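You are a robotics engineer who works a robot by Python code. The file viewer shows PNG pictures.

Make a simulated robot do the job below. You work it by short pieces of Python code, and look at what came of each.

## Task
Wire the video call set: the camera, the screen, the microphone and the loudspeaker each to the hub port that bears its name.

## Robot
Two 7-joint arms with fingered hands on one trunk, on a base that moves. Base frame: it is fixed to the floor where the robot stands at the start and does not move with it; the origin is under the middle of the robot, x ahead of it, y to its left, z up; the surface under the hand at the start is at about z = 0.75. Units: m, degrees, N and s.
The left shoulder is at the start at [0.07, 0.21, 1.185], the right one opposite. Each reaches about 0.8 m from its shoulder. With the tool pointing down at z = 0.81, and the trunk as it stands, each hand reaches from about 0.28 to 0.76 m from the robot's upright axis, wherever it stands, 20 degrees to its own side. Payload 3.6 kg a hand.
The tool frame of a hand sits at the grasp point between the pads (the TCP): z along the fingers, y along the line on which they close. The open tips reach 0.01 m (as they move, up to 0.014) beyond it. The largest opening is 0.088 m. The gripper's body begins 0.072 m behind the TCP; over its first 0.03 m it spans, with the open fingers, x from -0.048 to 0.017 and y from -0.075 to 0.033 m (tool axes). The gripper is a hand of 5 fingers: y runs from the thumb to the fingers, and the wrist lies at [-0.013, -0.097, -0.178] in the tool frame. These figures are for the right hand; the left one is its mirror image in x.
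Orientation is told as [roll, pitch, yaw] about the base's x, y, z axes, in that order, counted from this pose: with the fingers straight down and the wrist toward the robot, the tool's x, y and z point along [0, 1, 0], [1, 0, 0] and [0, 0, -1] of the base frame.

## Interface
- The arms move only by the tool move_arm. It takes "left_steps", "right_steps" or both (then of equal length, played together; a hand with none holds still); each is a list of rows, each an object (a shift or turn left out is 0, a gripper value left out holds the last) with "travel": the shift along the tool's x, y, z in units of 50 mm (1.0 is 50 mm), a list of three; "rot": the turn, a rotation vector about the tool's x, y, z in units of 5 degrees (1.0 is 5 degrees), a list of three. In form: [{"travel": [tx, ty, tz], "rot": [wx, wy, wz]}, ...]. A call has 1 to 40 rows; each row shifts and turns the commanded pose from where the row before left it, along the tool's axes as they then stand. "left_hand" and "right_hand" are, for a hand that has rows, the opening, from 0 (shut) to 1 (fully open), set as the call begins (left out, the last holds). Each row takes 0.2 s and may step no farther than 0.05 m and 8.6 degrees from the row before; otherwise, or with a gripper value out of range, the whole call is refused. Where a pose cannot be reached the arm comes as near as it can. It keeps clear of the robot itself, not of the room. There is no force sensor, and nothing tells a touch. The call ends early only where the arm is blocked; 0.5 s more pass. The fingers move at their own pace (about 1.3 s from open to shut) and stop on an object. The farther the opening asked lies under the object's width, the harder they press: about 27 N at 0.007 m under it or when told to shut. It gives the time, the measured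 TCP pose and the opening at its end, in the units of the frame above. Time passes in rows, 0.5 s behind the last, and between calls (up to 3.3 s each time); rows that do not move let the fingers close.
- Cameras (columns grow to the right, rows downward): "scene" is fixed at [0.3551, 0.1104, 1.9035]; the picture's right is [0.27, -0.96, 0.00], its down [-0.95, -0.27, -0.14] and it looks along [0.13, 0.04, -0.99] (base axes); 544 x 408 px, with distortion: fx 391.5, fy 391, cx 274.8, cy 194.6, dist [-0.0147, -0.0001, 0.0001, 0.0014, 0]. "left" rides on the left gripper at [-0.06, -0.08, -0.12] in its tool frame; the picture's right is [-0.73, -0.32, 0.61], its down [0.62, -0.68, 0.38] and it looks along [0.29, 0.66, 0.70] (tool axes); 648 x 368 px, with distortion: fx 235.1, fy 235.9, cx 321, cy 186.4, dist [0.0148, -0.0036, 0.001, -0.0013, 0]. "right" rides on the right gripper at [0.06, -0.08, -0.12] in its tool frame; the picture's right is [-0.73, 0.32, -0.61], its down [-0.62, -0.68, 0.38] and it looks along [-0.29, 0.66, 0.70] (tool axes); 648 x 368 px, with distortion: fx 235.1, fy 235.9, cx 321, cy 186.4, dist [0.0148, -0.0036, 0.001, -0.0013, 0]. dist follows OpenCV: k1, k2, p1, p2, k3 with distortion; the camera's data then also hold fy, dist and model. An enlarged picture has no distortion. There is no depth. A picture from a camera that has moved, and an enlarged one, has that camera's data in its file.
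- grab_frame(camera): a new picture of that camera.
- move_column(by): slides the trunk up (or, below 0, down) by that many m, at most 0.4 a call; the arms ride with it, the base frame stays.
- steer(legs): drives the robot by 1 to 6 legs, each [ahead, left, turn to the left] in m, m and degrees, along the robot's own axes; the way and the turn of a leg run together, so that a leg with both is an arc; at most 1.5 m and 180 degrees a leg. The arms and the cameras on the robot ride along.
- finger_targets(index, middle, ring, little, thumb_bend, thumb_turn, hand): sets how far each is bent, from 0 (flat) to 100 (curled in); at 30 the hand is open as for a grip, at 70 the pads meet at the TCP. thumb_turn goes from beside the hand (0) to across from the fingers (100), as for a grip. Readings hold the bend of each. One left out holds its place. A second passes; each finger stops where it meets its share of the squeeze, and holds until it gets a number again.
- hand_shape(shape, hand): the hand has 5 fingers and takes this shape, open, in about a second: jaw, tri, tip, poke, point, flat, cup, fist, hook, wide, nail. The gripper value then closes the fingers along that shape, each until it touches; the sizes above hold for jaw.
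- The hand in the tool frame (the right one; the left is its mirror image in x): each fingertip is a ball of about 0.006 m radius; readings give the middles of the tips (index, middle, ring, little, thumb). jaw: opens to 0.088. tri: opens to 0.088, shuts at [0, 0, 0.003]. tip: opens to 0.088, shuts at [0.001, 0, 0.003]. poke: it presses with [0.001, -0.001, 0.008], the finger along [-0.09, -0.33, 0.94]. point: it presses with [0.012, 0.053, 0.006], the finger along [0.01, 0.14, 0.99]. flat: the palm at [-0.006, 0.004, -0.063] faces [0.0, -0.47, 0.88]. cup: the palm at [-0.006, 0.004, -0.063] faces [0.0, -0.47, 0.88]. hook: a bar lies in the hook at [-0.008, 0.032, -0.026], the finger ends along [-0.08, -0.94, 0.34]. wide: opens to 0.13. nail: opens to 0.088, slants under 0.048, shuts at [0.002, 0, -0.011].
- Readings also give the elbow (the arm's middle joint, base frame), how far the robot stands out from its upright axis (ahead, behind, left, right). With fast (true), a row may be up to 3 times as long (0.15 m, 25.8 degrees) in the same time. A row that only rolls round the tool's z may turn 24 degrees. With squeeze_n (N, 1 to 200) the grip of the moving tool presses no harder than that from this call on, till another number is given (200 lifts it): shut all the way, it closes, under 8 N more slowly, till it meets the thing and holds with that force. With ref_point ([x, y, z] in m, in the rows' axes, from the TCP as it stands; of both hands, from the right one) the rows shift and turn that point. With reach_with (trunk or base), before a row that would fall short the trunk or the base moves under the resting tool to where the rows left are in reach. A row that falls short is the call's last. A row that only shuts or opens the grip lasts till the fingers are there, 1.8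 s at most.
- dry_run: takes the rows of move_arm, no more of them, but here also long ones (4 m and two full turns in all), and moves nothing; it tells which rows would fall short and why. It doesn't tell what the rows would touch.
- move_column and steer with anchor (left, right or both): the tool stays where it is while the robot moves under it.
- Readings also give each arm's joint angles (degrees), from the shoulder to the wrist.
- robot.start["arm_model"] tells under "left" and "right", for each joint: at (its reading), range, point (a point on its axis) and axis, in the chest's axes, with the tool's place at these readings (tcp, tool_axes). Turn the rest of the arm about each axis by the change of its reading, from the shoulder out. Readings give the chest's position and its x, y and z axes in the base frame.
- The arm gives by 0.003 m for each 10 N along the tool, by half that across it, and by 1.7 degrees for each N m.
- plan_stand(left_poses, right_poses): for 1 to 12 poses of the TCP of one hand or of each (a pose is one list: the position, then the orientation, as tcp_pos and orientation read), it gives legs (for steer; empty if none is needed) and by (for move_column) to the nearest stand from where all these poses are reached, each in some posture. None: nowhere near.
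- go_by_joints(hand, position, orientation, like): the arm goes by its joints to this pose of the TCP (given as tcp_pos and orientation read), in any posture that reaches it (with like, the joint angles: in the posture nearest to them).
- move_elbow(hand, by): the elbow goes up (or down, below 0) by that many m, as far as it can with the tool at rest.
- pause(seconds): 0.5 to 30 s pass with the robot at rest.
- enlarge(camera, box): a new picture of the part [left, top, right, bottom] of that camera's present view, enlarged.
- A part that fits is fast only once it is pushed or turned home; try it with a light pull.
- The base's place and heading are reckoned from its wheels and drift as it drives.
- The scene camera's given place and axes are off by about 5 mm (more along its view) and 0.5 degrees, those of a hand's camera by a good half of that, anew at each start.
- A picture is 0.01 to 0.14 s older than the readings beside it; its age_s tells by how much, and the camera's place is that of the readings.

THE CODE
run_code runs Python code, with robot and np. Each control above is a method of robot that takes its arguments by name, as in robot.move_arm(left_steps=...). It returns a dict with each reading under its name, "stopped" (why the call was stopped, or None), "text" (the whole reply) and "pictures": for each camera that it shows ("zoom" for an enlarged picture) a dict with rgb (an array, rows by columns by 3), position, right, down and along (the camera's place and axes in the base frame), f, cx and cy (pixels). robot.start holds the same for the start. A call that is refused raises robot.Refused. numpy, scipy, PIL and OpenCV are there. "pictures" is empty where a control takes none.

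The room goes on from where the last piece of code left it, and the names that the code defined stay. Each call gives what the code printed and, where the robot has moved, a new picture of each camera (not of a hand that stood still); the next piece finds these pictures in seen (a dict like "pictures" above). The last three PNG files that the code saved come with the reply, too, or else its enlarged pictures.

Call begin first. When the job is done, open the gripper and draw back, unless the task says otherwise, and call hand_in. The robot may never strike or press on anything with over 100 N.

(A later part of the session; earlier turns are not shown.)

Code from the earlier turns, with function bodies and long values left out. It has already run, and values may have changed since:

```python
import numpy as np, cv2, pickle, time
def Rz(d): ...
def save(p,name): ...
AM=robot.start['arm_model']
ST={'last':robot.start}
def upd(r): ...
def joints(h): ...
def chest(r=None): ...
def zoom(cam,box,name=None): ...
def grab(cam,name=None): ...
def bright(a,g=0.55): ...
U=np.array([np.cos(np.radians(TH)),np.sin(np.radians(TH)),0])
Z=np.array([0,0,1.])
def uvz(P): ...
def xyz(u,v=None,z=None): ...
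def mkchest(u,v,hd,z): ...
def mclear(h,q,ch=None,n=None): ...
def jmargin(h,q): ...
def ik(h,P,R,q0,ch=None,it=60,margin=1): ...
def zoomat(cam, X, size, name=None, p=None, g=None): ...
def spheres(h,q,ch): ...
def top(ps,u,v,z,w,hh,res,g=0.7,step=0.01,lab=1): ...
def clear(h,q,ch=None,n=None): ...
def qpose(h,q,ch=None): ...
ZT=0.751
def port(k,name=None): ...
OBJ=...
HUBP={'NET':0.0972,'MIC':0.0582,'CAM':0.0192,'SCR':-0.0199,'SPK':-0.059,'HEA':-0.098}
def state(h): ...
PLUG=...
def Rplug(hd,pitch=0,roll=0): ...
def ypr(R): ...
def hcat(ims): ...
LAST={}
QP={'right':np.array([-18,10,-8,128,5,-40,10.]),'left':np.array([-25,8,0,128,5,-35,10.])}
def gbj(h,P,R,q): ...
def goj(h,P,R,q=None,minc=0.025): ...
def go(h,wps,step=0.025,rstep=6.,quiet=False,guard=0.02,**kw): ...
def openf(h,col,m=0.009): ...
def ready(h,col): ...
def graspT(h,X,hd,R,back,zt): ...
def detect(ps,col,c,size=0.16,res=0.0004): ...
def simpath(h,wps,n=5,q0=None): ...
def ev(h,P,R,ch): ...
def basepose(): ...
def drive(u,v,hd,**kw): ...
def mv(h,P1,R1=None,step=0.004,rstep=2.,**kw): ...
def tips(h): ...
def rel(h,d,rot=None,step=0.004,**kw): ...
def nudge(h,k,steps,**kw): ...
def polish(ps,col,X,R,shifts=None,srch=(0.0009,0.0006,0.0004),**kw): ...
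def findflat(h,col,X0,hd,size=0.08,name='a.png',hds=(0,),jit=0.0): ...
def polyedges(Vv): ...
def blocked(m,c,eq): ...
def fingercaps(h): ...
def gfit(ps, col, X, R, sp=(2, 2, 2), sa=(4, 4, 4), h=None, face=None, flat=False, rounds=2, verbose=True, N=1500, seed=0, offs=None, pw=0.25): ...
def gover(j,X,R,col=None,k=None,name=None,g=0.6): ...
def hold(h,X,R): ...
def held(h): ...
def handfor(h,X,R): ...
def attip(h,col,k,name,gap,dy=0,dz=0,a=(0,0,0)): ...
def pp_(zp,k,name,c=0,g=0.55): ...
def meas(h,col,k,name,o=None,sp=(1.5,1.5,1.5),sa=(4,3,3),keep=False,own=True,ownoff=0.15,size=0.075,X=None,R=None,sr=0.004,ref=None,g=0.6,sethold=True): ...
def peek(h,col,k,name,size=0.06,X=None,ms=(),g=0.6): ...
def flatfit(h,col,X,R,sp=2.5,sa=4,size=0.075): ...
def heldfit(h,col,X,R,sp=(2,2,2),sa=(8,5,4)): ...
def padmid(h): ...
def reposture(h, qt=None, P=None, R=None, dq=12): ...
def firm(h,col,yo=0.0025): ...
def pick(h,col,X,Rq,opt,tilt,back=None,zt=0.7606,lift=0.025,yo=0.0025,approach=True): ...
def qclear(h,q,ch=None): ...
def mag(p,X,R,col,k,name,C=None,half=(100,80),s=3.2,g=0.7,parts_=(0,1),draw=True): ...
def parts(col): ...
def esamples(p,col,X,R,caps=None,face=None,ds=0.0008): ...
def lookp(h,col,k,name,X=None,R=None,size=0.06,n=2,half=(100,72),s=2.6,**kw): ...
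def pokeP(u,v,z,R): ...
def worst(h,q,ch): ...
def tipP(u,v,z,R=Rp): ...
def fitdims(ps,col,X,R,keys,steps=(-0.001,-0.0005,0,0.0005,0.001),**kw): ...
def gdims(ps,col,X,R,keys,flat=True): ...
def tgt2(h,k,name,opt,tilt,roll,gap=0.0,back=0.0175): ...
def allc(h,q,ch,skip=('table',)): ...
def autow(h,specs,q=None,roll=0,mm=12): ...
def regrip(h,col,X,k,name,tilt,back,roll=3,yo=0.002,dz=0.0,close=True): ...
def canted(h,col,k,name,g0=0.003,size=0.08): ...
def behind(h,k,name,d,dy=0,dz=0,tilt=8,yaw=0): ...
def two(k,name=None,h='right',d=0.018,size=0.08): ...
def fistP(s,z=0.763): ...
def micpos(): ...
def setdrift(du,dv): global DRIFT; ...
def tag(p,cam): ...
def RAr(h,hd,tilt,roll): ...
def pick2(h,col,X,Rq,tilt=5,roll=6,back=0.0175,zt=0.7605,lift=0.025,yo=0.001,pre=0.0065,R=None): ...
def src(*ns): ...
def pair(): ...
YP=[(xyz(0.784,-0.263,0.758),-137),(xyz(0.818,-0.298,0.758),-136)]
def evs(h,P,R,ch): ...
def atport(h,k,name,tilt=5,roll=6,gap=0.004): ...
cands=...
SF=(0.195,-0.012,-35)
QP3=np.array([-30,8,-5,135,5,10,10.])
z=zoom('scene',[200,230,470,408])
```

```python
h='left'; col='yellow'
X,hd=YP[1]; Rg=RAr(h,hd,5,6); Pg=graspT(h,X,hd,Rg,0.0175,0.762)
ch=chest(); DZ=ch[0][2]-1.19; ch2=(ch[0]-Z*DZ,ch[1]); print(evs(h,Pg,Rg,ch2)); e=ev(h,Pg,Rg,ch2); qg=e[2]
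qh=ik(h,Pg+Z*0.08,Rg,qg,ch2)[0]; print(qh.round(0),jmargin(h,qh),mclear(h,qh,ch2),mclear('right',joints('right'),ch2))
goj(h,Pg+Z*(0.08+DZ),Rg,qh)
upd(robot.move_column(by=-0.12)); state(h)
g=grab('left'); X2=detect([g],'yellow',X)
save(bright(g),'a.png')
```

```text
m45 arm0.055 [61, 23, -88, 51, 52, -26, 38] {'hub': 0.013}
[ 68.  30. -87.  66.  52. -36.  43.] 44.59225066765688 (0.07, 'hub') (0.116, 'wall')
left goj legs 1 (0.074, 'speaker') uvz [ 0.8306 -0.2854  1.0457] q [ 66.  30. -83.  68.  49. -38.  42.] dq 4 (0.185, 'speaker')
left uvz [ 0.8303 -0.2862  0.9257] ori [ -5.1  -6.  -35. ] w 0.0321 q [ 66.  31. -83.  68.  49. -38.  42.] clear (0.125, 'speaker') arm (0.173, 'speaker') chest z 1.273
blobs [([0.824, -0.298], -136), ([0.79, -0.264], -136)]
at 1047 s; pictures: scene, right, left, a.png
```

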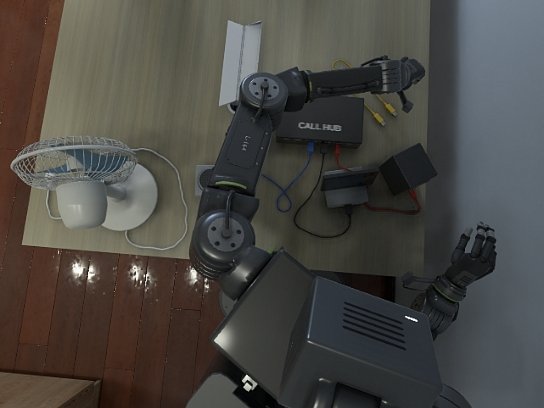

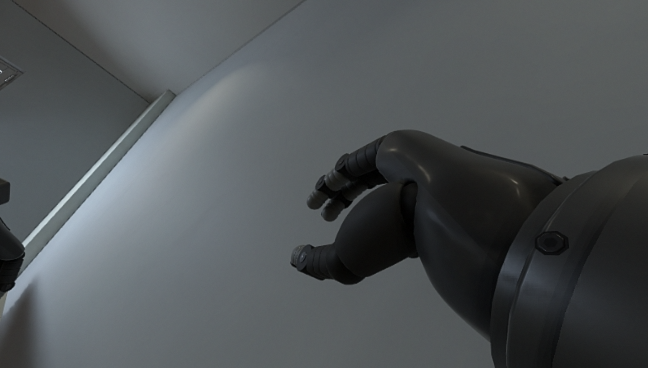

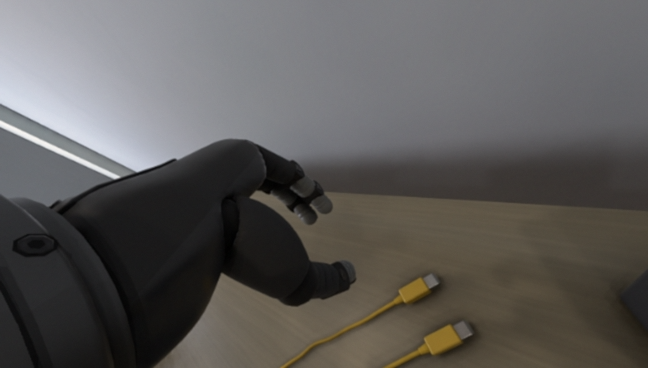

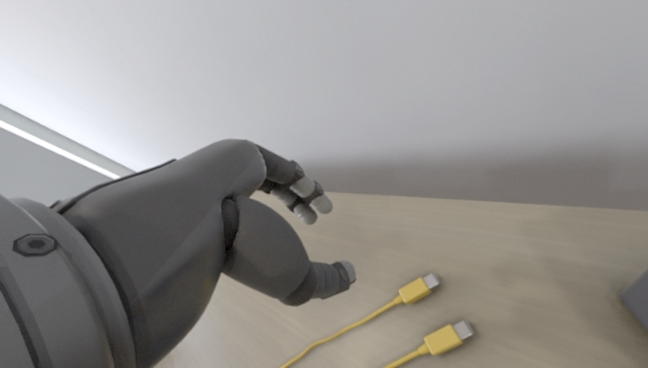

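```python
v0=[zoomat('left',X2[0][0],0.075,p=g)]
setdrift(0.006,-0.005)
upd(robot.move_column(by=-0.08)); 
X,hd=X2[0]; Rg=RAr(h,hd,5,6); Pg=graspT(h,X,hd,Rg,0.0175,0.762)
gbj(h,Pg+Z*0.075,Rg,joints(h)); openf(h,col,0.006)
go(h,[(Pg+Z*0.04,Rg)],step=0.01)
X,Rq,im=flatfit(h,col,X,Rplug(hd),sp=4)
z=LAST['pp'][0]
r=gdims([z],col,X,Rq,['w','h','tw','th','L','BL']); print(r)
save(hcat([im,bright(z)]),'a.png')
```

```text
left at uvz [ 0.8361 -0.285   0.802 ] err mm [ 0.  0. -0.] q [ 62.  26. -83.  58.  50. -32.  38.] (0.096, 'hub')
gfit 250 [281] [ 0.8176 -0.2987  0.758 ] [-137.4   -0.    -0. ] moved [ 5.  -3.3  0. ] [-0.   0.  -1.1] offs 
1.3466708691633673 [-0.75 -0.05  0.14] {'w': np.float64(16.78), 'h': np.float64(14.06), 'tw': np.float64(11.73), 'th': np.float64(7.59), 'L': np.float64(12.8), 'BL': np.float64(29.19)}
(array([ 0.8604, -0.1336,  0.758 ]), array([[-0.5866,  0.8099, -0.    ],
       [-0.8099, -0.5866, -0.    ],
       [-0.    , -0.    ,  1.    ]]))
at 1052 s; pictures: scene, right, left, a.png
```

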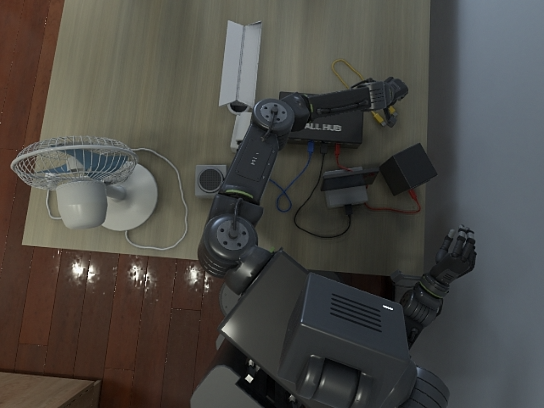

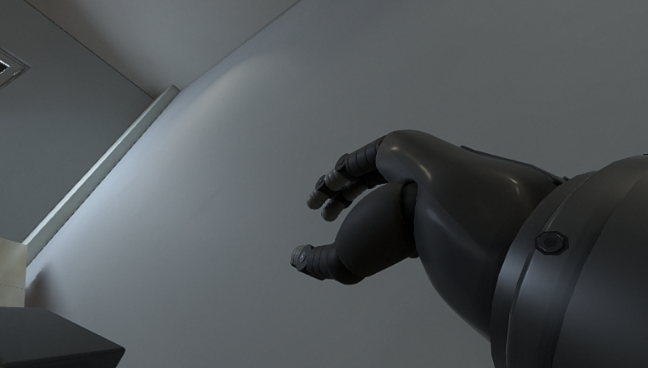

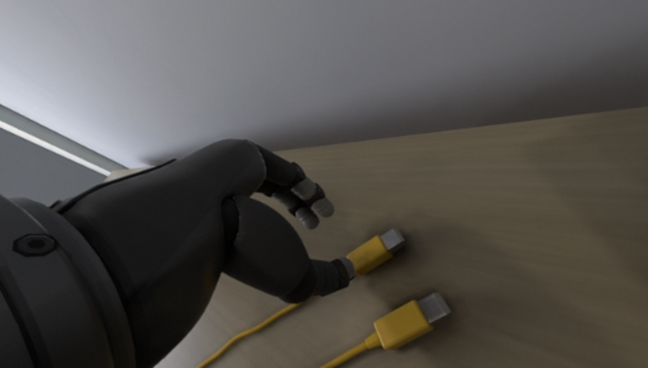

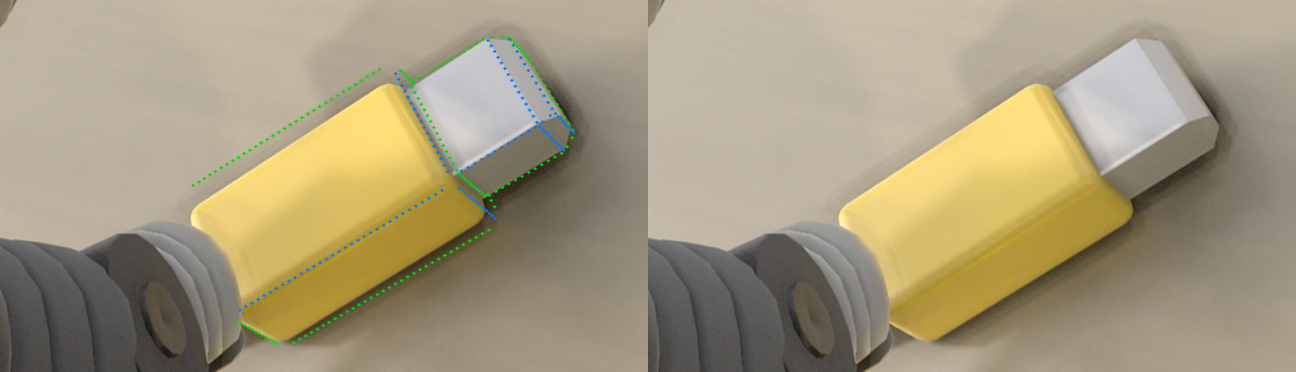

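```python
X0y=X.copy(); R0y=Rq.copy()
for w_,h_,th_,L_ in[(15.5,11.5,7.5,13),(16,12,8,13),(15,12,8,13),(16,11,7,13),(16,13,8,13),(15,11,7,14)]:
    PLUG[col].update(w=w_/1000,h=h_/1000,tw=0.012,th=th_/1000,L=L_/1000,BL=0.03)
    Xs=np.r_[X0y[:2],ZT+h_/2000]
    Xs,Rs=gfit([z],col,Xs,R0y,(1.5,1.5,1),(1,1,2),flat=True,N=400,h=h,verbose=False)
    gdims([z],col,Xs,Rs,['w','h','tw','th','L','BL'])
```

```text
1.726726707970668 [ 0.05 -0.08  0.  ] {'w': np.float64(15.29), 'h': np.float64(11.68), 'tw': np.float64(11.83), 'th': np.float64(7.6), 'L': np.float64(12.93), 'BL': np.float64(29.73)}
1.5180096937562577 [ 0.03 -0.01 -0.21] {'w': np.float64(15.77), 'h': np.float64(11.98), 'tw': np.float64(11.72), 'th': np.float64(7.82), 'L': np.float64(12.95), 'BL': np.float64(30.25)}
1.738678227923212 [-0.02 -0.03  0.08] {'w': np.float64(14.99), 'h': np.float64(12.16), 'tw': np.float64(11.75), 'th': np.float64(7.72), 'L': np.float64(13.0), 'BL': np.float64(29.63)}
1.7124769083336526 [-0.02  0.01 -0.02] {'w': np.float64(15.78), 'h': np.float64(10.82), 'tw': np.float64(11.9), 'th': np.float64(7.6), 'L': np.float64(12.99), 'BL': np.float64(29.53)}
1.5035137873493605 [ 0.03  0.11 -0.33] {'w': np.float64(15.5), 'h': np.float64(12.53), 'tw': np.float64(11.62), 'th': np.float64(7.92), 'L': np.float64(12.95), 'BL': np.float64(31.41)}
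1.5328551865770779 [-0.1  -0.05 -0.2 ] {'w': np.float64(15.63), 'h': np.float64(11.13), 'tw': np.float64(11.88), 'th': np.float64(7.6), 'L': np.float64(14.01), 'BL': np.float64(29.64)}
at 1052 s; pictures: none, as the robot has not moved
```

```python
PLUG[col].update(w=0.0154,h=0.0115,tw=0.0119,th=0.0077,L=0.013,BL=0.03)
openf(h,col,0.005)
X,Rq,im=flatfit(h,col,X0y,R0y,sp=2)
X,Rq=pick2(h,col,X,Rq,zt=0.761)
X,Rq,im2=heldfit(h,col,X,Rq); print(uvz(X),ypr(Rq)); save(hcat([im,im2]),'a.png')
```

```text
gfit 369 [265] [ 0.8186 -0.2983  0.7567] [-136.   -0.    0.] moved [-0.9  0.4 -0. ] [0.  0.  1.4] offs 
down (array([-1. ,  0.1,  1.3]), array([-0.07,  0.07, -0.18])) [[-5.0, 19.6, 4.1], [8.7, 20.3, 3.9], [0.0, -19.6, 3.2]]
fing 63.0 63.6 [63.0, 63.0, 100.0, 100.0, 65.0, 100.0] [[-5.2, 14.5, 4.1], [9.3, 14.0, 2.6], [-1.5, -12.7, 2.9]]
fing 68.7 66.0 [65.0, 66.0, 100.0, 100.0, 64.0, 100.0] [[-5.8, 9.3, 4.2], [9.9, 8.2, 5.2], [-1.2, -14.2, 2.4]]
(array([ 0.1, -0.5,  0. ]), array([-0.07, -0.07, -0.17]))
left rel [ 0.  0. 25.] -> [ 0.8318 -0.2864  0.786 ] dev (array([ 0.9, -0.6, -0.3]), array([ 0.  , -0.  , -0.17]))
[[-5.8, 9.3, 4.2], [9.9, 8.2, 5.2], [-1.2, -14.2, 2.4]]
gfit 217 [241] [ 0.8176 -0.2972  0.7792] [-132.4   -0.4   -1. ] moved [-0.1  0.4 -0.8] [-1.   0.4  3.6] offs 
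in tool [-17.1  -2.7   8. ]
[ 0.8176 -0.2972  0.7792] [-132.4026   -0.3978   -1.0255]
at 1060 s; pictures: scene, left, a.png
```

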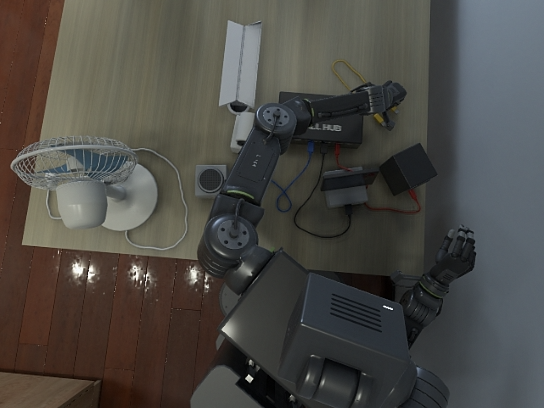

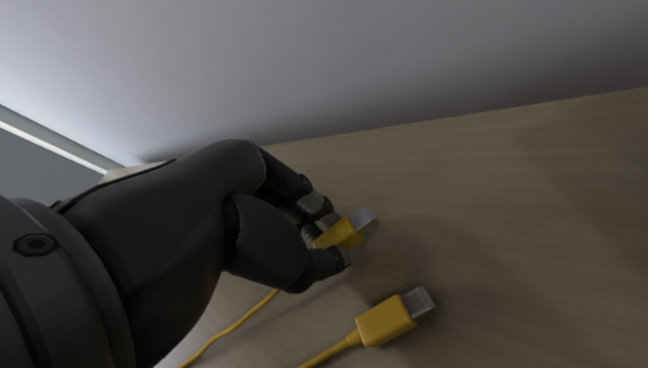

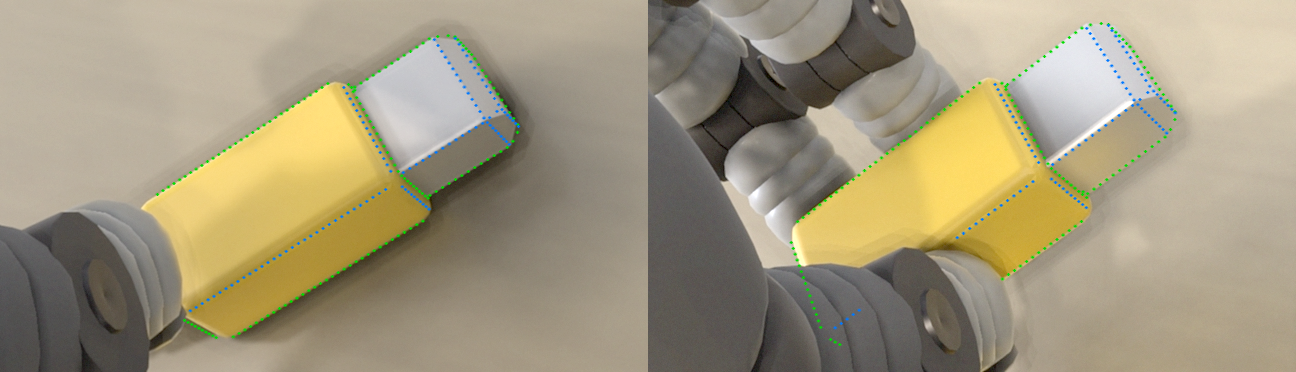

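```python
def scan(h,u,v,z,hds,ps,ch=None,q=None,roll=0):
    ch=ch or chest(); q=joints(h) if q is None else q
    for p in ps:
        s='p%3d '%p
        for hd in hds:
            P,R=handfor(h,xyz(u,v,z),Rplug(hd,p,roll)); qq,e,_=ik(h,P,R,q,ch,it=60)
            s+=' %4d:%s'%(hd,'  --   ' if e>1e-3 else 'm%2d/%3d'%(jmargin(h,qq),1000*qclear(h,qq,ch)[0]))
        print(s)
ch=chest(); chH=(ch[0]+Z*0.2,ch[1])
W=[handfor(h,xyz(0.825,-0.29,0.88),Rplug(-130,5)),handfor(h,xyz(0.82,-0.285,1.0),Rplug(-120,20))]
q=simpath(h,W)
for u,v,z_ in[(0.82,-0.285,1.37),(0.72,-0.08,1.38),(0.55,0.0,1.36)]:
    print(u,v,z_); scan(h,u,v,z_,[-150,-120,-90,-60,-30,0,30],[0,20,40,60,80],chH,q)
```

```text
[ 0.839 -0.278  0.885] [ 66.  35. -78.  72.  53. -39.  41.] m42 (0.045, 'hub') err 0.0000
[ 0.832 -0.27   1.   ] [ 70.  43. -70.  86.  57. -47.  57.] m34 (0.106, 'hub') err 0.0000
0.82 -0.285 1.37
p  0  -150:m12/224 -120:m 3/234  -90:m 1/195  -60:m 1/151  -30:  --       0:  --      30:  --   
p 20  -150:m13/230 -120:m16/239  -90:m 1/238  -60:m 1/188  -30:  --       0:  --      30:  --   
p 40  -150:m12/231 -120:m31/241  -90:m 9/245  -60:m 1/224  -30:  --       0:  --      30:  --   
p 60  -150:m10/230 -120:m48/218  -90:m25/207  -60:m 1/207  -30:  --       0:  --      30:  --   
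p 80  -150:m10/228 -120:m56/189  -90:m37/172  -60:m 3/225  -30:m 1/143    0:  --      30:  --   
0.72 -0.08 1.38
p  0  -150:m 7/189 -120:m 1/212  -90:m 1/187  -60:  --     -30:  --       0:  --      30:  --   
p 20  -150:m14/171 -120:m16/162  -90:m 1/194  -60:m 1/150  -30:  --       0:  --      30:  --   
p 40  -150:m18/154 -120:m20/152  -90:m 2/153  -60:  --     -30:  --       0:  --      30:  --   
p 60  -150:m15/136 -120:m20/155  -90:  --     -60:  --     -30:  --       0:  --      30:  --   
p 80  -150:m 1/109 -120:m 1/ 94  -90:  --     -60:  --     -30:m 1/ 96    0:  --      30:  --   
0.55 0.0 1.36
p  0  -150:  --    -120:  --     -90:  --     -60:  --     -30:  --       0:  --      30:  --   
p 20  -150:  --    -120:  --     -90:  --     -60:  --     -30:  --       0:  --      30:  --   
p 40  -150:m 4/162 -120:  --     -90:  --     -60:  --     -30:  --       0:  --      30:  --   
p 60  -150:m 2/132 -120:  --     -90:  --     -60:  --     -30:  --       0:  --      30:  --   
p 80  -150:m 1/ 59 -120:  --     -90:  --     -60:  --     -30:  --       0:  --      30:  --
at 1060 s; pictures: none, as the robot has not moved
```

```python
go(h,W,step=0.012,rstep=3); print(tips(h))
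a=grab('scene')
upd(robot.move_column(by=0.2)); print(tips(h)); state(h)
b=grab('scene'); save(hcat([top([a],0.82,-0.2,0.76,0.5,0.5,0.001,step=0.05),top([b],0.82,-0.2,0.76,0.5,0.5,0.001,step=0.05)]),'a.png')
```

```text
left at uvz [ 0.8321 -0.2702  1.0003] err mm [ 0. -0.  0.] q [ 72.  43. -72.  86.  57. -46.  59.] (0.153, 'fanhead')
[[-6.6, 9.1, 5.6], [10.4, 9.6, 4.5], [-0.8, -12.7, 3.1]]
[[-6.6, 9.1, 5.6], [10.4, 9.6, 4.5], [-0.8, -12.7, 3.1]]
left uvz [ 0.8329 -0.2691  1.1983] ori [-25.5  -7.7 -19.7] w 0.0083 q [ 72.  43. -72.  86.  57. -47.  59.] clear (0.237, 'fanhead') arm (0.237, 'fanhead') chest z 1.393
at 1069 s; pictures: scene, right, left, a.png
```

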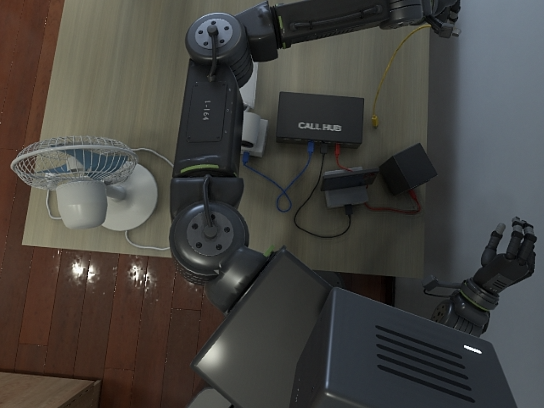

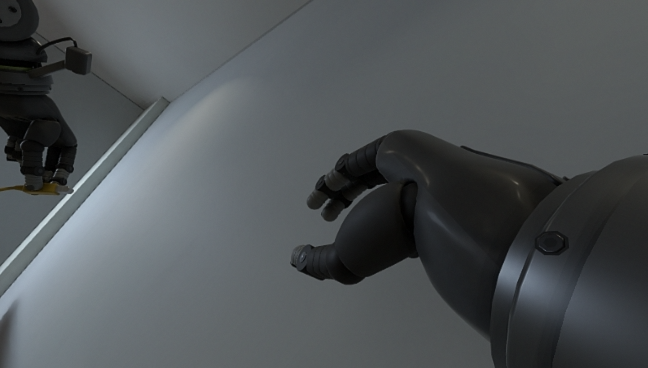

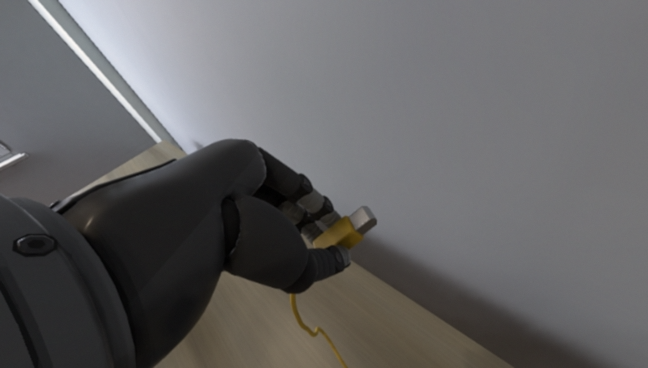

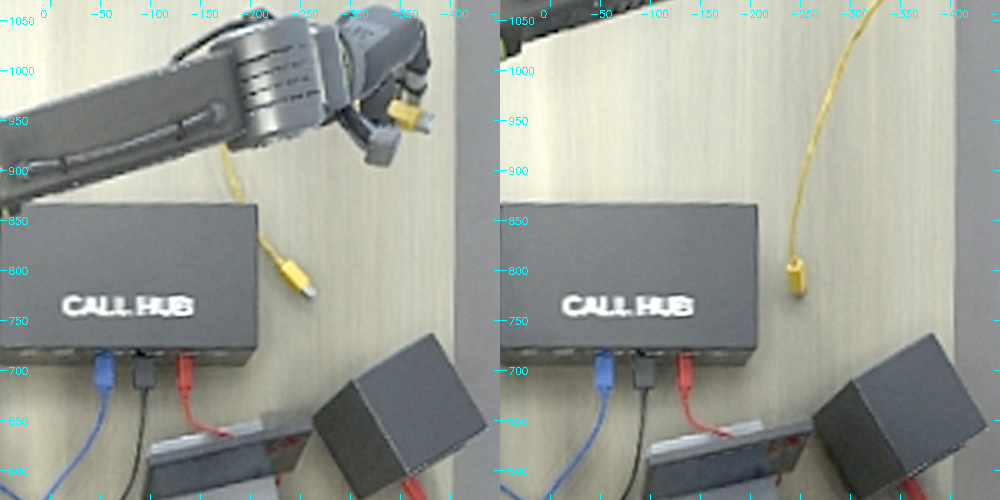

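```python
W=[handfor(h,xyz(0.82,-0.28,1.28),Rplug(-120,45)),handfor(h,xyz(0.82,-0.28,1.39),Rplug(-120,60))]
q=simpath(h,W)
go(h,W,step=0.008,rstep=2); print(tips(h))
upd(robot.pause(seconds=2))
g=grab('left'); b=grab('scene'); gr=grab('right')
z=zoomat('scene',xyz(0.84,-0.25,0.89),0.25,p=b); save(hcat([bright(z),bright(g)]),'a.png')
```

```text
[ 0.831 -0.267  1.272] [ 68.  48. -63.  87.  78. -34.  54.] m47 (0.21, 'fanhead') err 0.0000
[ 0.83  -0.269  1.378] [ 72.  49. -56.  86.  90. -34.  56.] m47 (0.212, 'fanhead') err 0.0000
left at uvz [ 0.8294 -0.269   1.3796] err mm [ 0.5  0.2 -1.5] q [ 71.  48. -55.  87.  88. -35.  57.] (0.221, 'fanhead')
[[-6.6, 9.1, 5.6], [10.4, 9.6, 4.5], [-0.8, -12.7, 3.1]]
at 1084 s; pictures: scene, left, a.png
```

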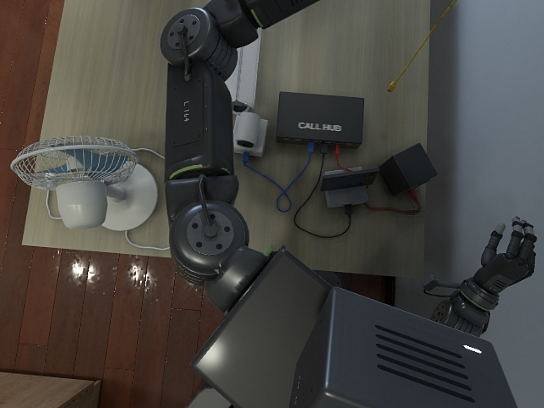

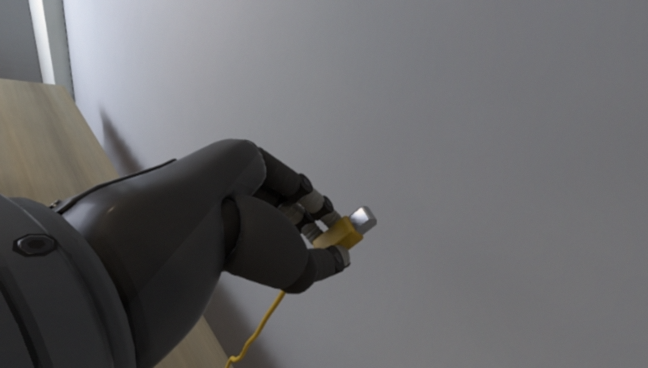

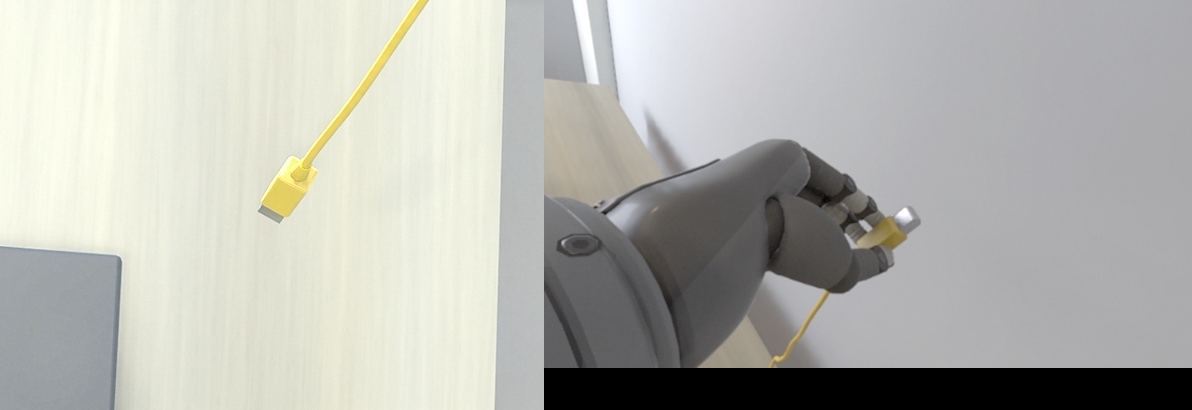

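```python
SL=(0.106,-0.065,-13.3)
for st in[(0.198,-0.013,-20),(0.106,-0.065,-20),SL]:
    ch=mkchest(*st,1.393); print(st,mclear('right',joints('right'),ch),mclear('left',joints('left'),ch))
b=basepose(); drive(b[0],b[1],-20); drive(*SL)
upd(robot.pause(seconds=3)); print(tips(h)); X,R=held(h); print(uvz(X),ypr(R))
b=grab('scene'); z=zoomat('scene',np.r_[X[:2],0.89],0.25,p=b); save(bright(z),'a.png')
for u,v,z_ in[(0.6,0.02,1.36),(0.45,0.08,1.28),(0.42,0.0,1.2),(0.55,0.08,1.15)]:
    print(u,v,z_); scan(h,u,v,z_,[-150,-120,-90,-60,-30,0],[20,40,60,80])
```

```text
(0.198, -0.013, -20) (0.179, 'wall') (0.128, 'fanhead')
(0.106, -0.065, -20) (0.127, 'wall') (0.16, 'fanhead')
(0.106, -0.065, -13.3) (0.153, 'wall') (0.131, 'fanhead')
base [  0.1991  -0.0132 -20.0877] [0.198, 0.0261, -8.7]
base [  0.1063  -0.0624 -13.3892] [0.112, -0.0452, -2.2]
[[-6.6, 9.1, 5.6], [10.4, 9.6, 4.5], [-0.8, -12.7, 3.1]]
[ 0.7808 -0.0839  1.391 ] [-99.1974  59.9619   0.761 ]
0.6 0.02 1.36
p 20  -150:m 3/123 -120:m19/139  -90:m 8/152  -60:m 2/159  -30:m 1/133    0:  --   
p 40  -150:m 1/105 -120:m29/133  -90:m 8/168  -60:  --     -30:  --       0:  --   
p 60  -150:m 1/ 88 -120:m25/123  -90:m 7/186  -60:  --     -30:  --       0:  --   
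p 80  -150:m 1/ 66 -120:m10/ 92  -90:m 9/131  -60:  --     -30:  --       0:m 1/100
0.45 0.08 1.28
p 20  -150:m10/200 -120:  --     -90:  --     -60:  --     -30:  --       0:  --   
p 40  -150:m 7/173 -120:m 2/181  -90:  --     -60:  --     -30:  --       0:  --   
p 60  -150:m12/104 -120:m 1/122  -90:  --     -60:  --     -30:  --       0:  --   
p 80  -150:m 1/ 67 -120:m14/ 76  -90:  --     -60:  --     -30:  --       0:  --   
0.42 0.0 1.2
p 20  -150:m 1/144 -120:  --     -90:  --     -60:  --     -30:  --       0:  --   
p 40  -150:m11/128 -120:  --     -90:  --     -60:  --     -30:  --       0:  --   
p 60  -150:m19/ 89 -120:  --     -90:  --     -60:  --     -30:  --       0:m 1/-47
p 80  -150:m12/ 64 -120:m13/108  -90:  --     -60:  --     -30:m 1/ 26    0:m 1/-33
0.55 0.08 1.15
p 20  -150:m27/ 95 -120:m18/124  -90:m 2/154  -60:  --     -30:  --       0:  --   
p 40  -150:m13/ 60 -120:m 8/ 80  -90:m 9/112  -60:  --     -30:  --       0:  --   
p 60  -150:m 1/ 33 -120:m 2/ 28  -90:m18/ 67  -60:m 1/123  -30:m 1/ 61    0:m 1/ 45
p 80  -150:  --    -120:m 8/ -1  -90:m28/ 41  -60:m14/123  -30:m 2/ 80    0:m 1/ 77
at 1092 s; pictures: scene, right, left, a.png
```

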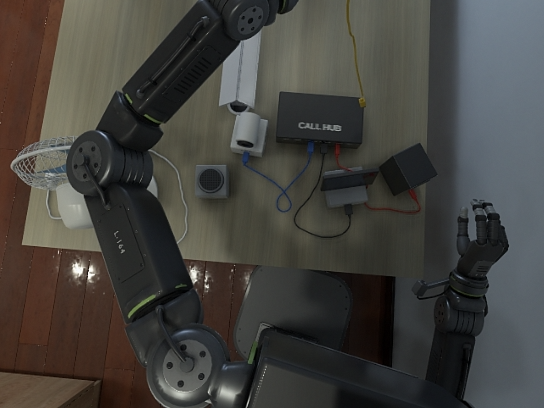

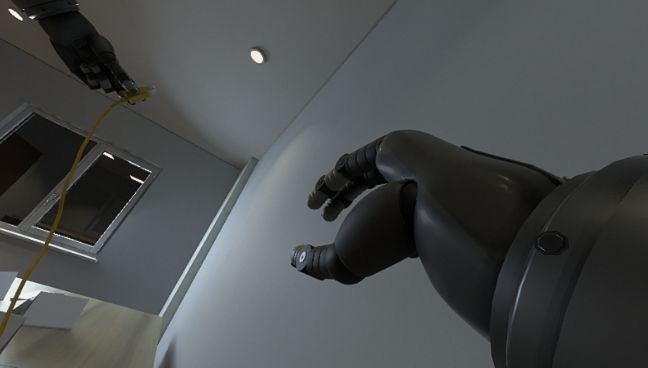

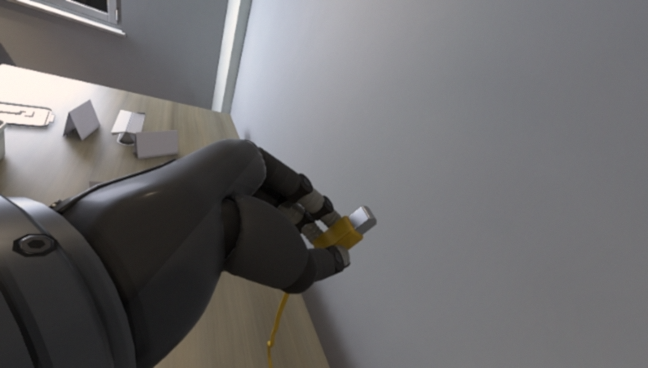

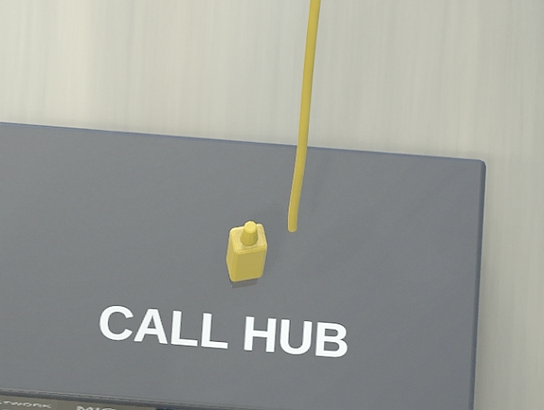

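```python
upd(robot.pause(seconds=20))
ims=[]
for i in range(3):
    z=zoomat('scene',np.r_[X[:2],0.89],0.25); ims.append(bright(z)); upd(robot.pause(seconds=0.5))
save(hcat(ims),'a.png')
```

```text
at 1120 s; pictures: scene, a.png
```

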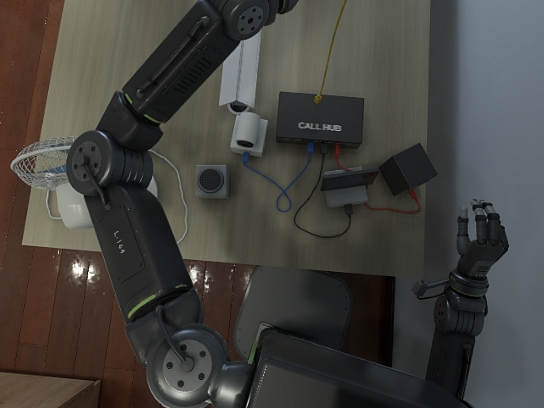

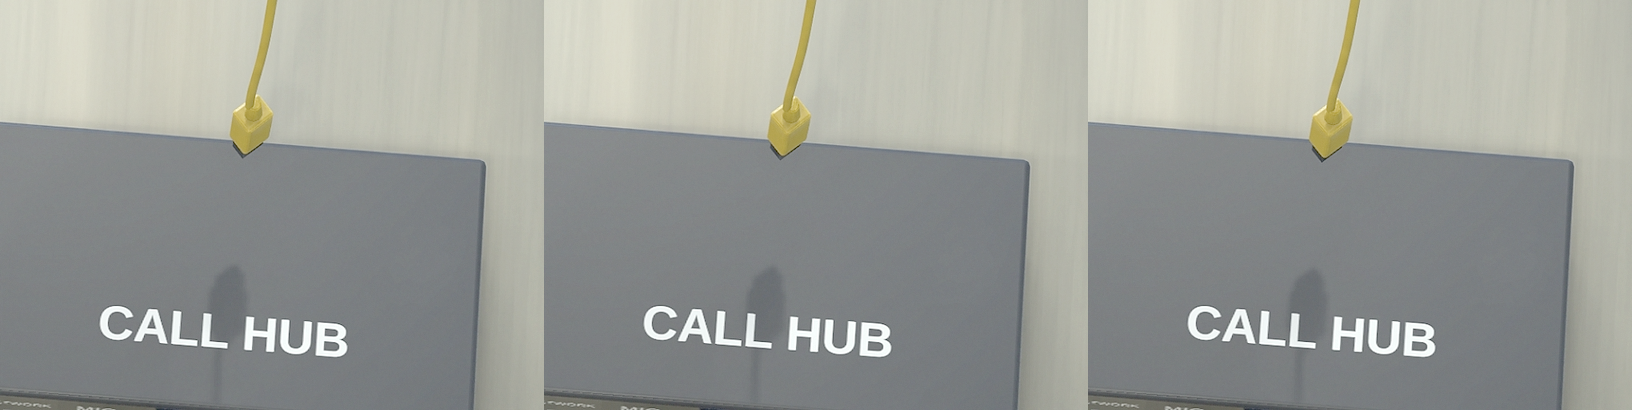

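```python
W=[handfor(h,xyz(0.68,0.0,1.39),Rplug(-115,55)),handfor(h,xyz(0.59,0.01,1.38),Rplug(-125,50))]
q=simpath(h,W)
ch=mkchest(-0.04,-0.05,-13.3,1.393)
for u,v,z_ in[(0.45,0.08,1.3),(0.53,0.08,1.2),(0.45,0.0,1.2),(0.38,0.06,1.2),(0.45,0.12,1.0),(0.45,0.15,0.86)]:
    print(u,v,z_); scan(h,u,v,z_,[-150,-120,-90,-60,-30,0],[0,20,40,60],ch,q)
```

```text
[0.689 0.013 1.379] [ 62.  64. -44.  97. 118. -49.  29.] m32 (0.101, 'fanhead') err 0.0000
[0.602 0.022 1.371] [ 55.  75. -40. 111. 127. -51.  22.] m30 (0.102, 'fanhead') err 0.0000
0.45 0.08 1.3
p  0  -150:m10/197 -120:m15/228  -90:m 1/205  -60:m 1/176  -30:  --       0:  --   
p 20  -150:m 6/180 -120:m23/232  -90:m 6/220  -60:  --     -30:  --       0:  --   
p 40  -150:m 1/152 -120:m30/191  -90:m 8/236  -60:  --     -30:  --       0:  --   
p 60  -150:m 1/125 -120:m 5/138  -90:m11/193  -60:  --     -30:  --       0:  --   
0.53 0.08 1.2
p  0  -150:m16/152 -120:m27/178  -90:m10/174  -60:m 1/244  -30:m 1/251    0:  --   
p 20  -150:m 5/128 -120:m34/146  -90:m24/184  -60:m 1/162  -30:  --       0:  --   
p 40  -150:m 1/119 -120:m34/103  -90:m28/146  -60:m12/186  -30:  --       0:  --   
p 60  -150:  --    -120:m19/ 57  -90:m18/ 98  -60:m 5/173  -30:m 1/139    0:m 1/142
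0.45 0.0 1.2
p  0  -150:m23/153 -120:m14/165  -90:m 1/196  -60:m 3/188  -30:m 1/198    0:  --   
p 20  -150:m20/141 -120:m21/177  -90:m 6/167  -60:m 2/164  -30:  --       0:  --   
p 40  -150:m14/128 -120:m28/158  -90:m 8/190  -60:  --     -30:  --       0:  --   
p 60  -150:m 7/108 -120:m24/119  -90:m14/174  -60:m 2/129  -30:m 3/ 53    0:  --   
0.38 0.06 1.2
p  0  -150:m13/215 -120:  --     -90:  --     -60:  --     -30:  --       0:  --   
p 20  -150:m25/178 -120:m 7/210  -90:  --     -60:  --     -30:  --       0:  --   
p 40  -150:m20/130 -120:m17/160  -90:  --     -60:  --     -30:  --       0:  --   
p 60  -150:m12/ 87 -120:m 1/110  -90:m 5/183  -60:  --     -30:  --       0:m 1/ 26
0.45 0.12 1.0
p  0  -150:m44/ 67 -120:m33/109  -90:m23/141  -60:m 1/154  -30:  --       0:  --   
p 20  -150:m24/ 26 -120:m46/ 49  -90:m30/115  -60:m16/145  -30:m 3/111    0:  --   
p 40  -150:m 3/ -1 -120:m14/  0  -90:m41/ 83  -60:m14/144  -30:m 2/146    0:m 1/125
p 60  -150:  --    -120:m 4/-22  -90:m 5/ 75  -60:m22/127  -30:m 6/166    0:  --   
0.45 0.15 0.86
p  0  -150:m41/ 23 -120:m61/ 64  -90:m49/ 71  -60:m17/ 79  -30:m 2/ 86    0:  --   
p 20  -150:m13/  0 -120:m27/ 26  -90:m45/ 66  -60:m12/ 76  -30:m 1/ 85    0:m 1/ 91
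p 40  -150:  --    -120:m15/  5  -90:m 7/ 58  -60:m42/ 73  -30:m32/ 83    0:m 1/ 90
p 60  -150:  --    -120:  --     -90:m 7/ 45  -60:m18/ 69  -30:m10/ 72    0:m 1/ 72
at 1120 s; pictures: none, as the robot has not moved
```

```python
go(h,W,step=0.005,rstep=1.5)
drive(-0.04,-0.055,-13.3,anchor='left'); print(ST['last']['stopped']); state(h); state('right')
W=[handfor(h,xyz(0.51,0.04,1.36),Rplug(-120,42)),handfor(h,xyz(0.44,0.07,1.30),Rplug(-120,35))]
q=simpath(h,W); go(h,W,step=0.004,rstep=1.5)
upd(robot.pause(seconds=15)); X,R=held(h); print(uvz(X),tips(h))
gs=grab('scene'); save(top([gs],0.5,0.05,0.78,0.6,0.45,0.0007,step=0.05),'a.png')
```

```text
left at uvz [0.6015 0.0221 1.3722] err mm [ 0.4 -0.3 -1.4] q [ 54.  75. -38. 112. 126. -51.  23.] (0.117, 'fanhead')
base [ -0.0385  -0.0561 -13.3319] [-0.0304, -0.0694, -2.0]
None
left uvz [0.6008 0.0205 1.3696] ori [-55.6  -7.2 -20.5] w 0.0086 q [ 71.  49. -44.  70. 118. -68.  10.] clear (0.167, 'fanhead') arm (0.167, 'fanhead') chest z 1.392
right uvz [ 0.3261 -0.3052  1.2175] ori [ 38.3 -74.6 -25.8] w 0.0262 q [-30.   8.  -5. 136.   3.  10.  12.] clear (0.161, 'wall') arm (0.161, 'wall') chest z 1.392
[0.521 0.054 1.353] [ 61.  69. -43. 100. 116. -56.  20.] m25 (0.165, 'fanhead') err 0.0000
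[0.452 0.084 1.295] [ 47.  89. -44. 118. 123. -42.  11.] m26 (0.194, 'fanmotor') err 0.0000
left at uvz [0.451  0.0852 1.295 ] err mm [ 0.7 -0.9  0.4] q [ 46.  89. -42. 118. 123. -41.  11.] (0.215, 'fanhead')
[0.4395 0.0709 1.2996] [[-5.8, 9.4, 4.9], [10.4, 9.6, 4.5], [-0.1, -12.8, 3.7]]
at 1166 s; pictures: scene, right, left, a.png
```

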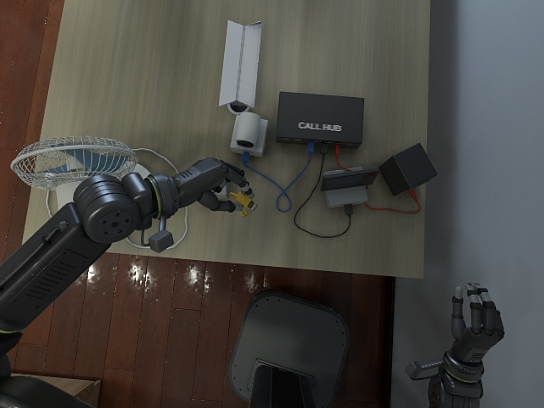

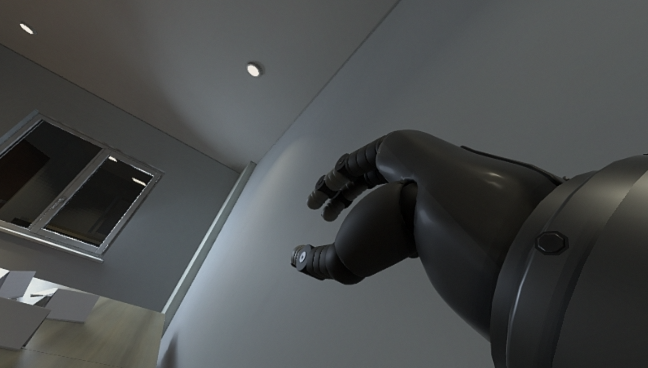

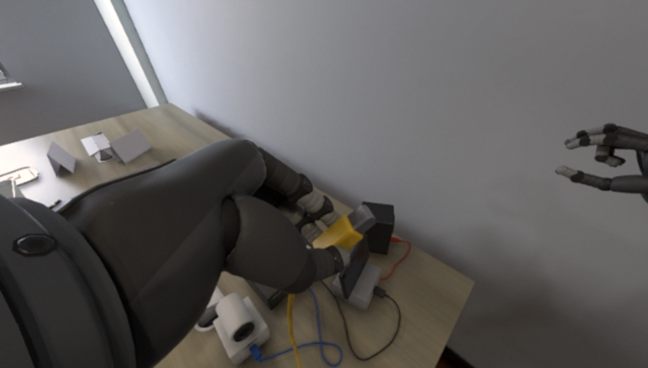

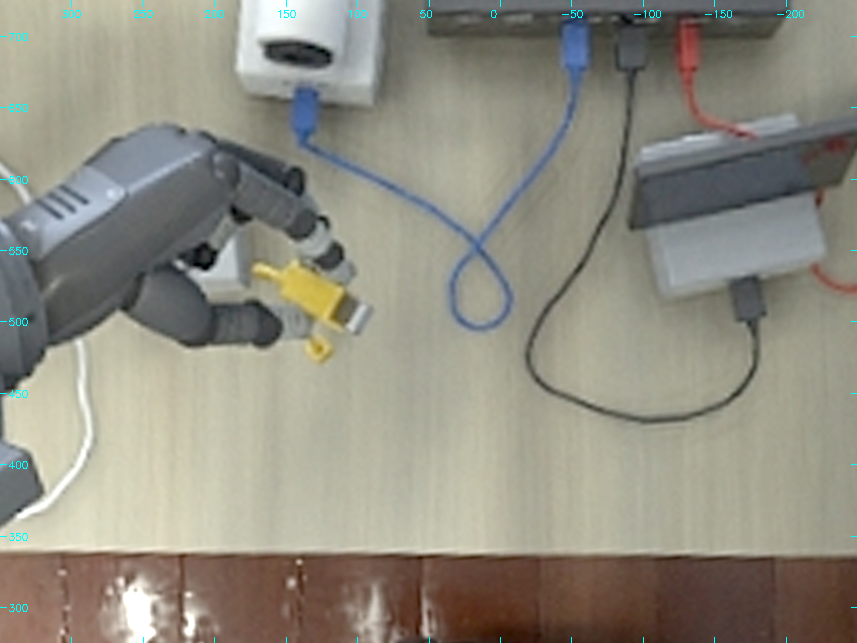

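```python
def seeB(c,zz,size=0.12):
    z=zoomat('scene',xyz(c[0],c[1],zz),size); return top([z],c[0],c[1],zz,0.08,0.07,0.00015,step=0.01,lab=2)
save(seeB((0.478,0.127),0.83),'a.png'); print(uvz(grab('scene')['position']))
```

```text
[0.3769 0.0335 1.9046]
at 1166 s; pictures: a.png
```

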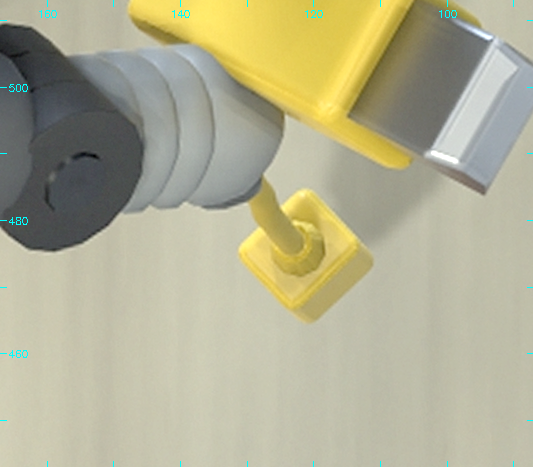

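```python
W=[handfor(h,xyz(0.44,0.035,1.28),Rplug(-120,35))]
go(h,W,step=0.002,rstep=1.5); upd(robot.pause(seconds=6))
a=seeB((0.476,0.085),0.81)
W=[handfor(h,xyz(0.44,0.035,1.255),Rplug(-120,35)),handfor(h,xyz(0.405,0.0,1.235),Rplug(-125,35))]
simpath(h,W); go(h,W,step=0.003,rstep=1.5)
b=seeB((0.47,0.08),0.79); save(hcat([a,b]),'a.png')
```

```text
left at uvz [0.4504 0.0475 1.2768] err mm [ 1.4  1.8 -1.4] q [ 46.  82. -43. 121. 110. -40.  22.] (0.209, 'fanhead')
[0.452 0.049 1.25 ] [ 43.  82. -45. 119. 111. -37.  17.] m25 (0.194, 'fanhead') err 0.0001
[0.418 0.013 1.23 ] [ 42.  79. -47. 125. 104. -35.  21.] m19 (0.195, 'fanhead') err 0.0000
left at uvz [0.4173 0.0137 1.2304] err mm [ 0.7 -0.5 -0. ] q [ 41.  79. -47. 125. 104. -35.  21.] (0.2, 'fanhead')
at 1184 s; pictures: scene, left, a.png
```

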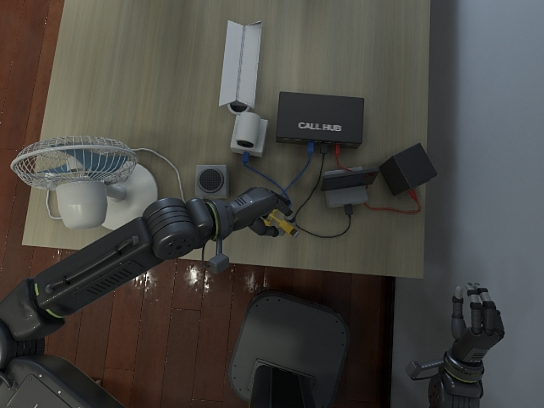

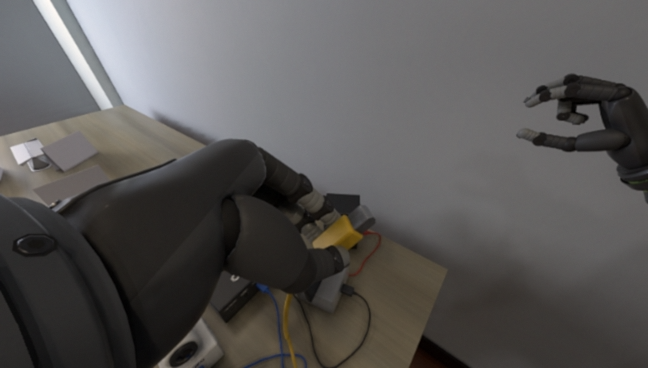

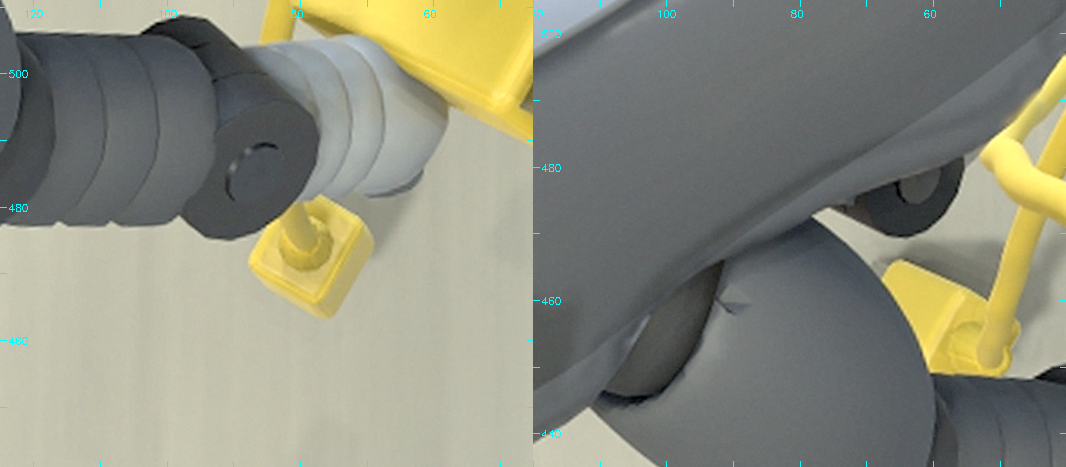

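```python
W=[handfor(h,xyz(0.385,-0.025,1.195),Rplug(-130,35)),handfor(h,xyz(0.375,-0.03,1.13),Rplug(-130,28))]
simpath(h,W); go(h,W,step=0.004,rstep=1.5)
gs=grab('scene'); g=grab('left'); save(hcat([top([gs],0.45,0.03,0.76,0.3,0.25,0.0006,step=0.05),bright(g)]),'a.png')
```

```text
[ 0.399 -0.013  1.19 ] [ 38.  74. -50. 124. 100. -34.  18.] m20 (0.177, 'fanmotor') err 0.0002
[ 0.389 -0.018  1.128] [ 35.  71. -56. 125.  81. -30.  24.] m19 (0.162, 'fanmotor') err 0.0000
left at uvz [ 0.39   -0.0169  1.1291] err mm [-0.7 -0.7 -1.4] q [ 38.  72. -59. 126.  80. -29.  25.] (0.165, 'fanmotor')
at 1191 s; pictures: scene, left, a.png
```

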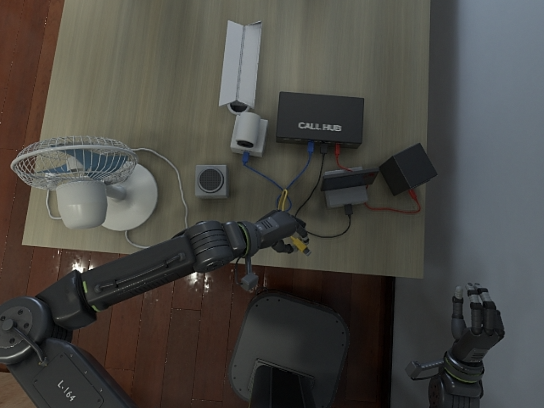

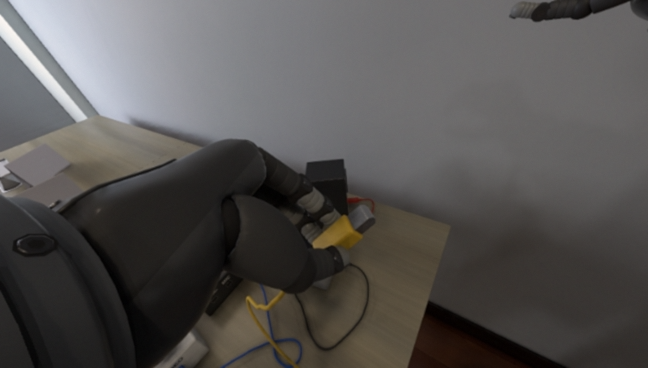

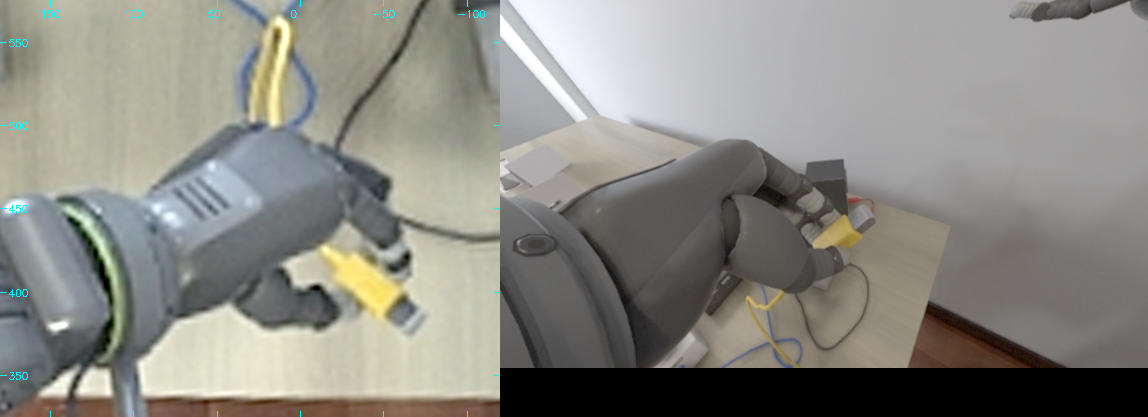

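```python
W=[handfor(h,xyz(0.40,0.08,1.07),Rplug(-115,22)),handfor(h,xyz(0.43,0.16,1.0),Rplug(-90,15))]
simpath(h,W); go(h,W,step=0.005,rstep=1.5)
gs=grab('scene'); z=zoomat('scene',xyz(0.47,0.06,0.76),0.3,p=gs); save(top([gs,z],0.47,0.06,0.76,0.36,0.28,0.0005,step=0.05),'a.png')
```

```text
[0.411 0.096 1.07 ] [ 26.  85. -62. 121.  65. -11.  37.] m23 (0.135, 'fanhead') err 0.0002
[0.433 0.179 1.002] [ -4.  83. -41. 116.  -8. -23. 112.] m28 (0.102, 'fanhead') err 0.0002
left at uvz [0.4329 0.1795 1.0015] err mm [ 0.1 -0.8  0.4] q [ -5.  83. -40. 117.  -9. -24. 113.] (0.114, 'fanmotor')
at 1203 s; pictures: scene, left, a.png
```

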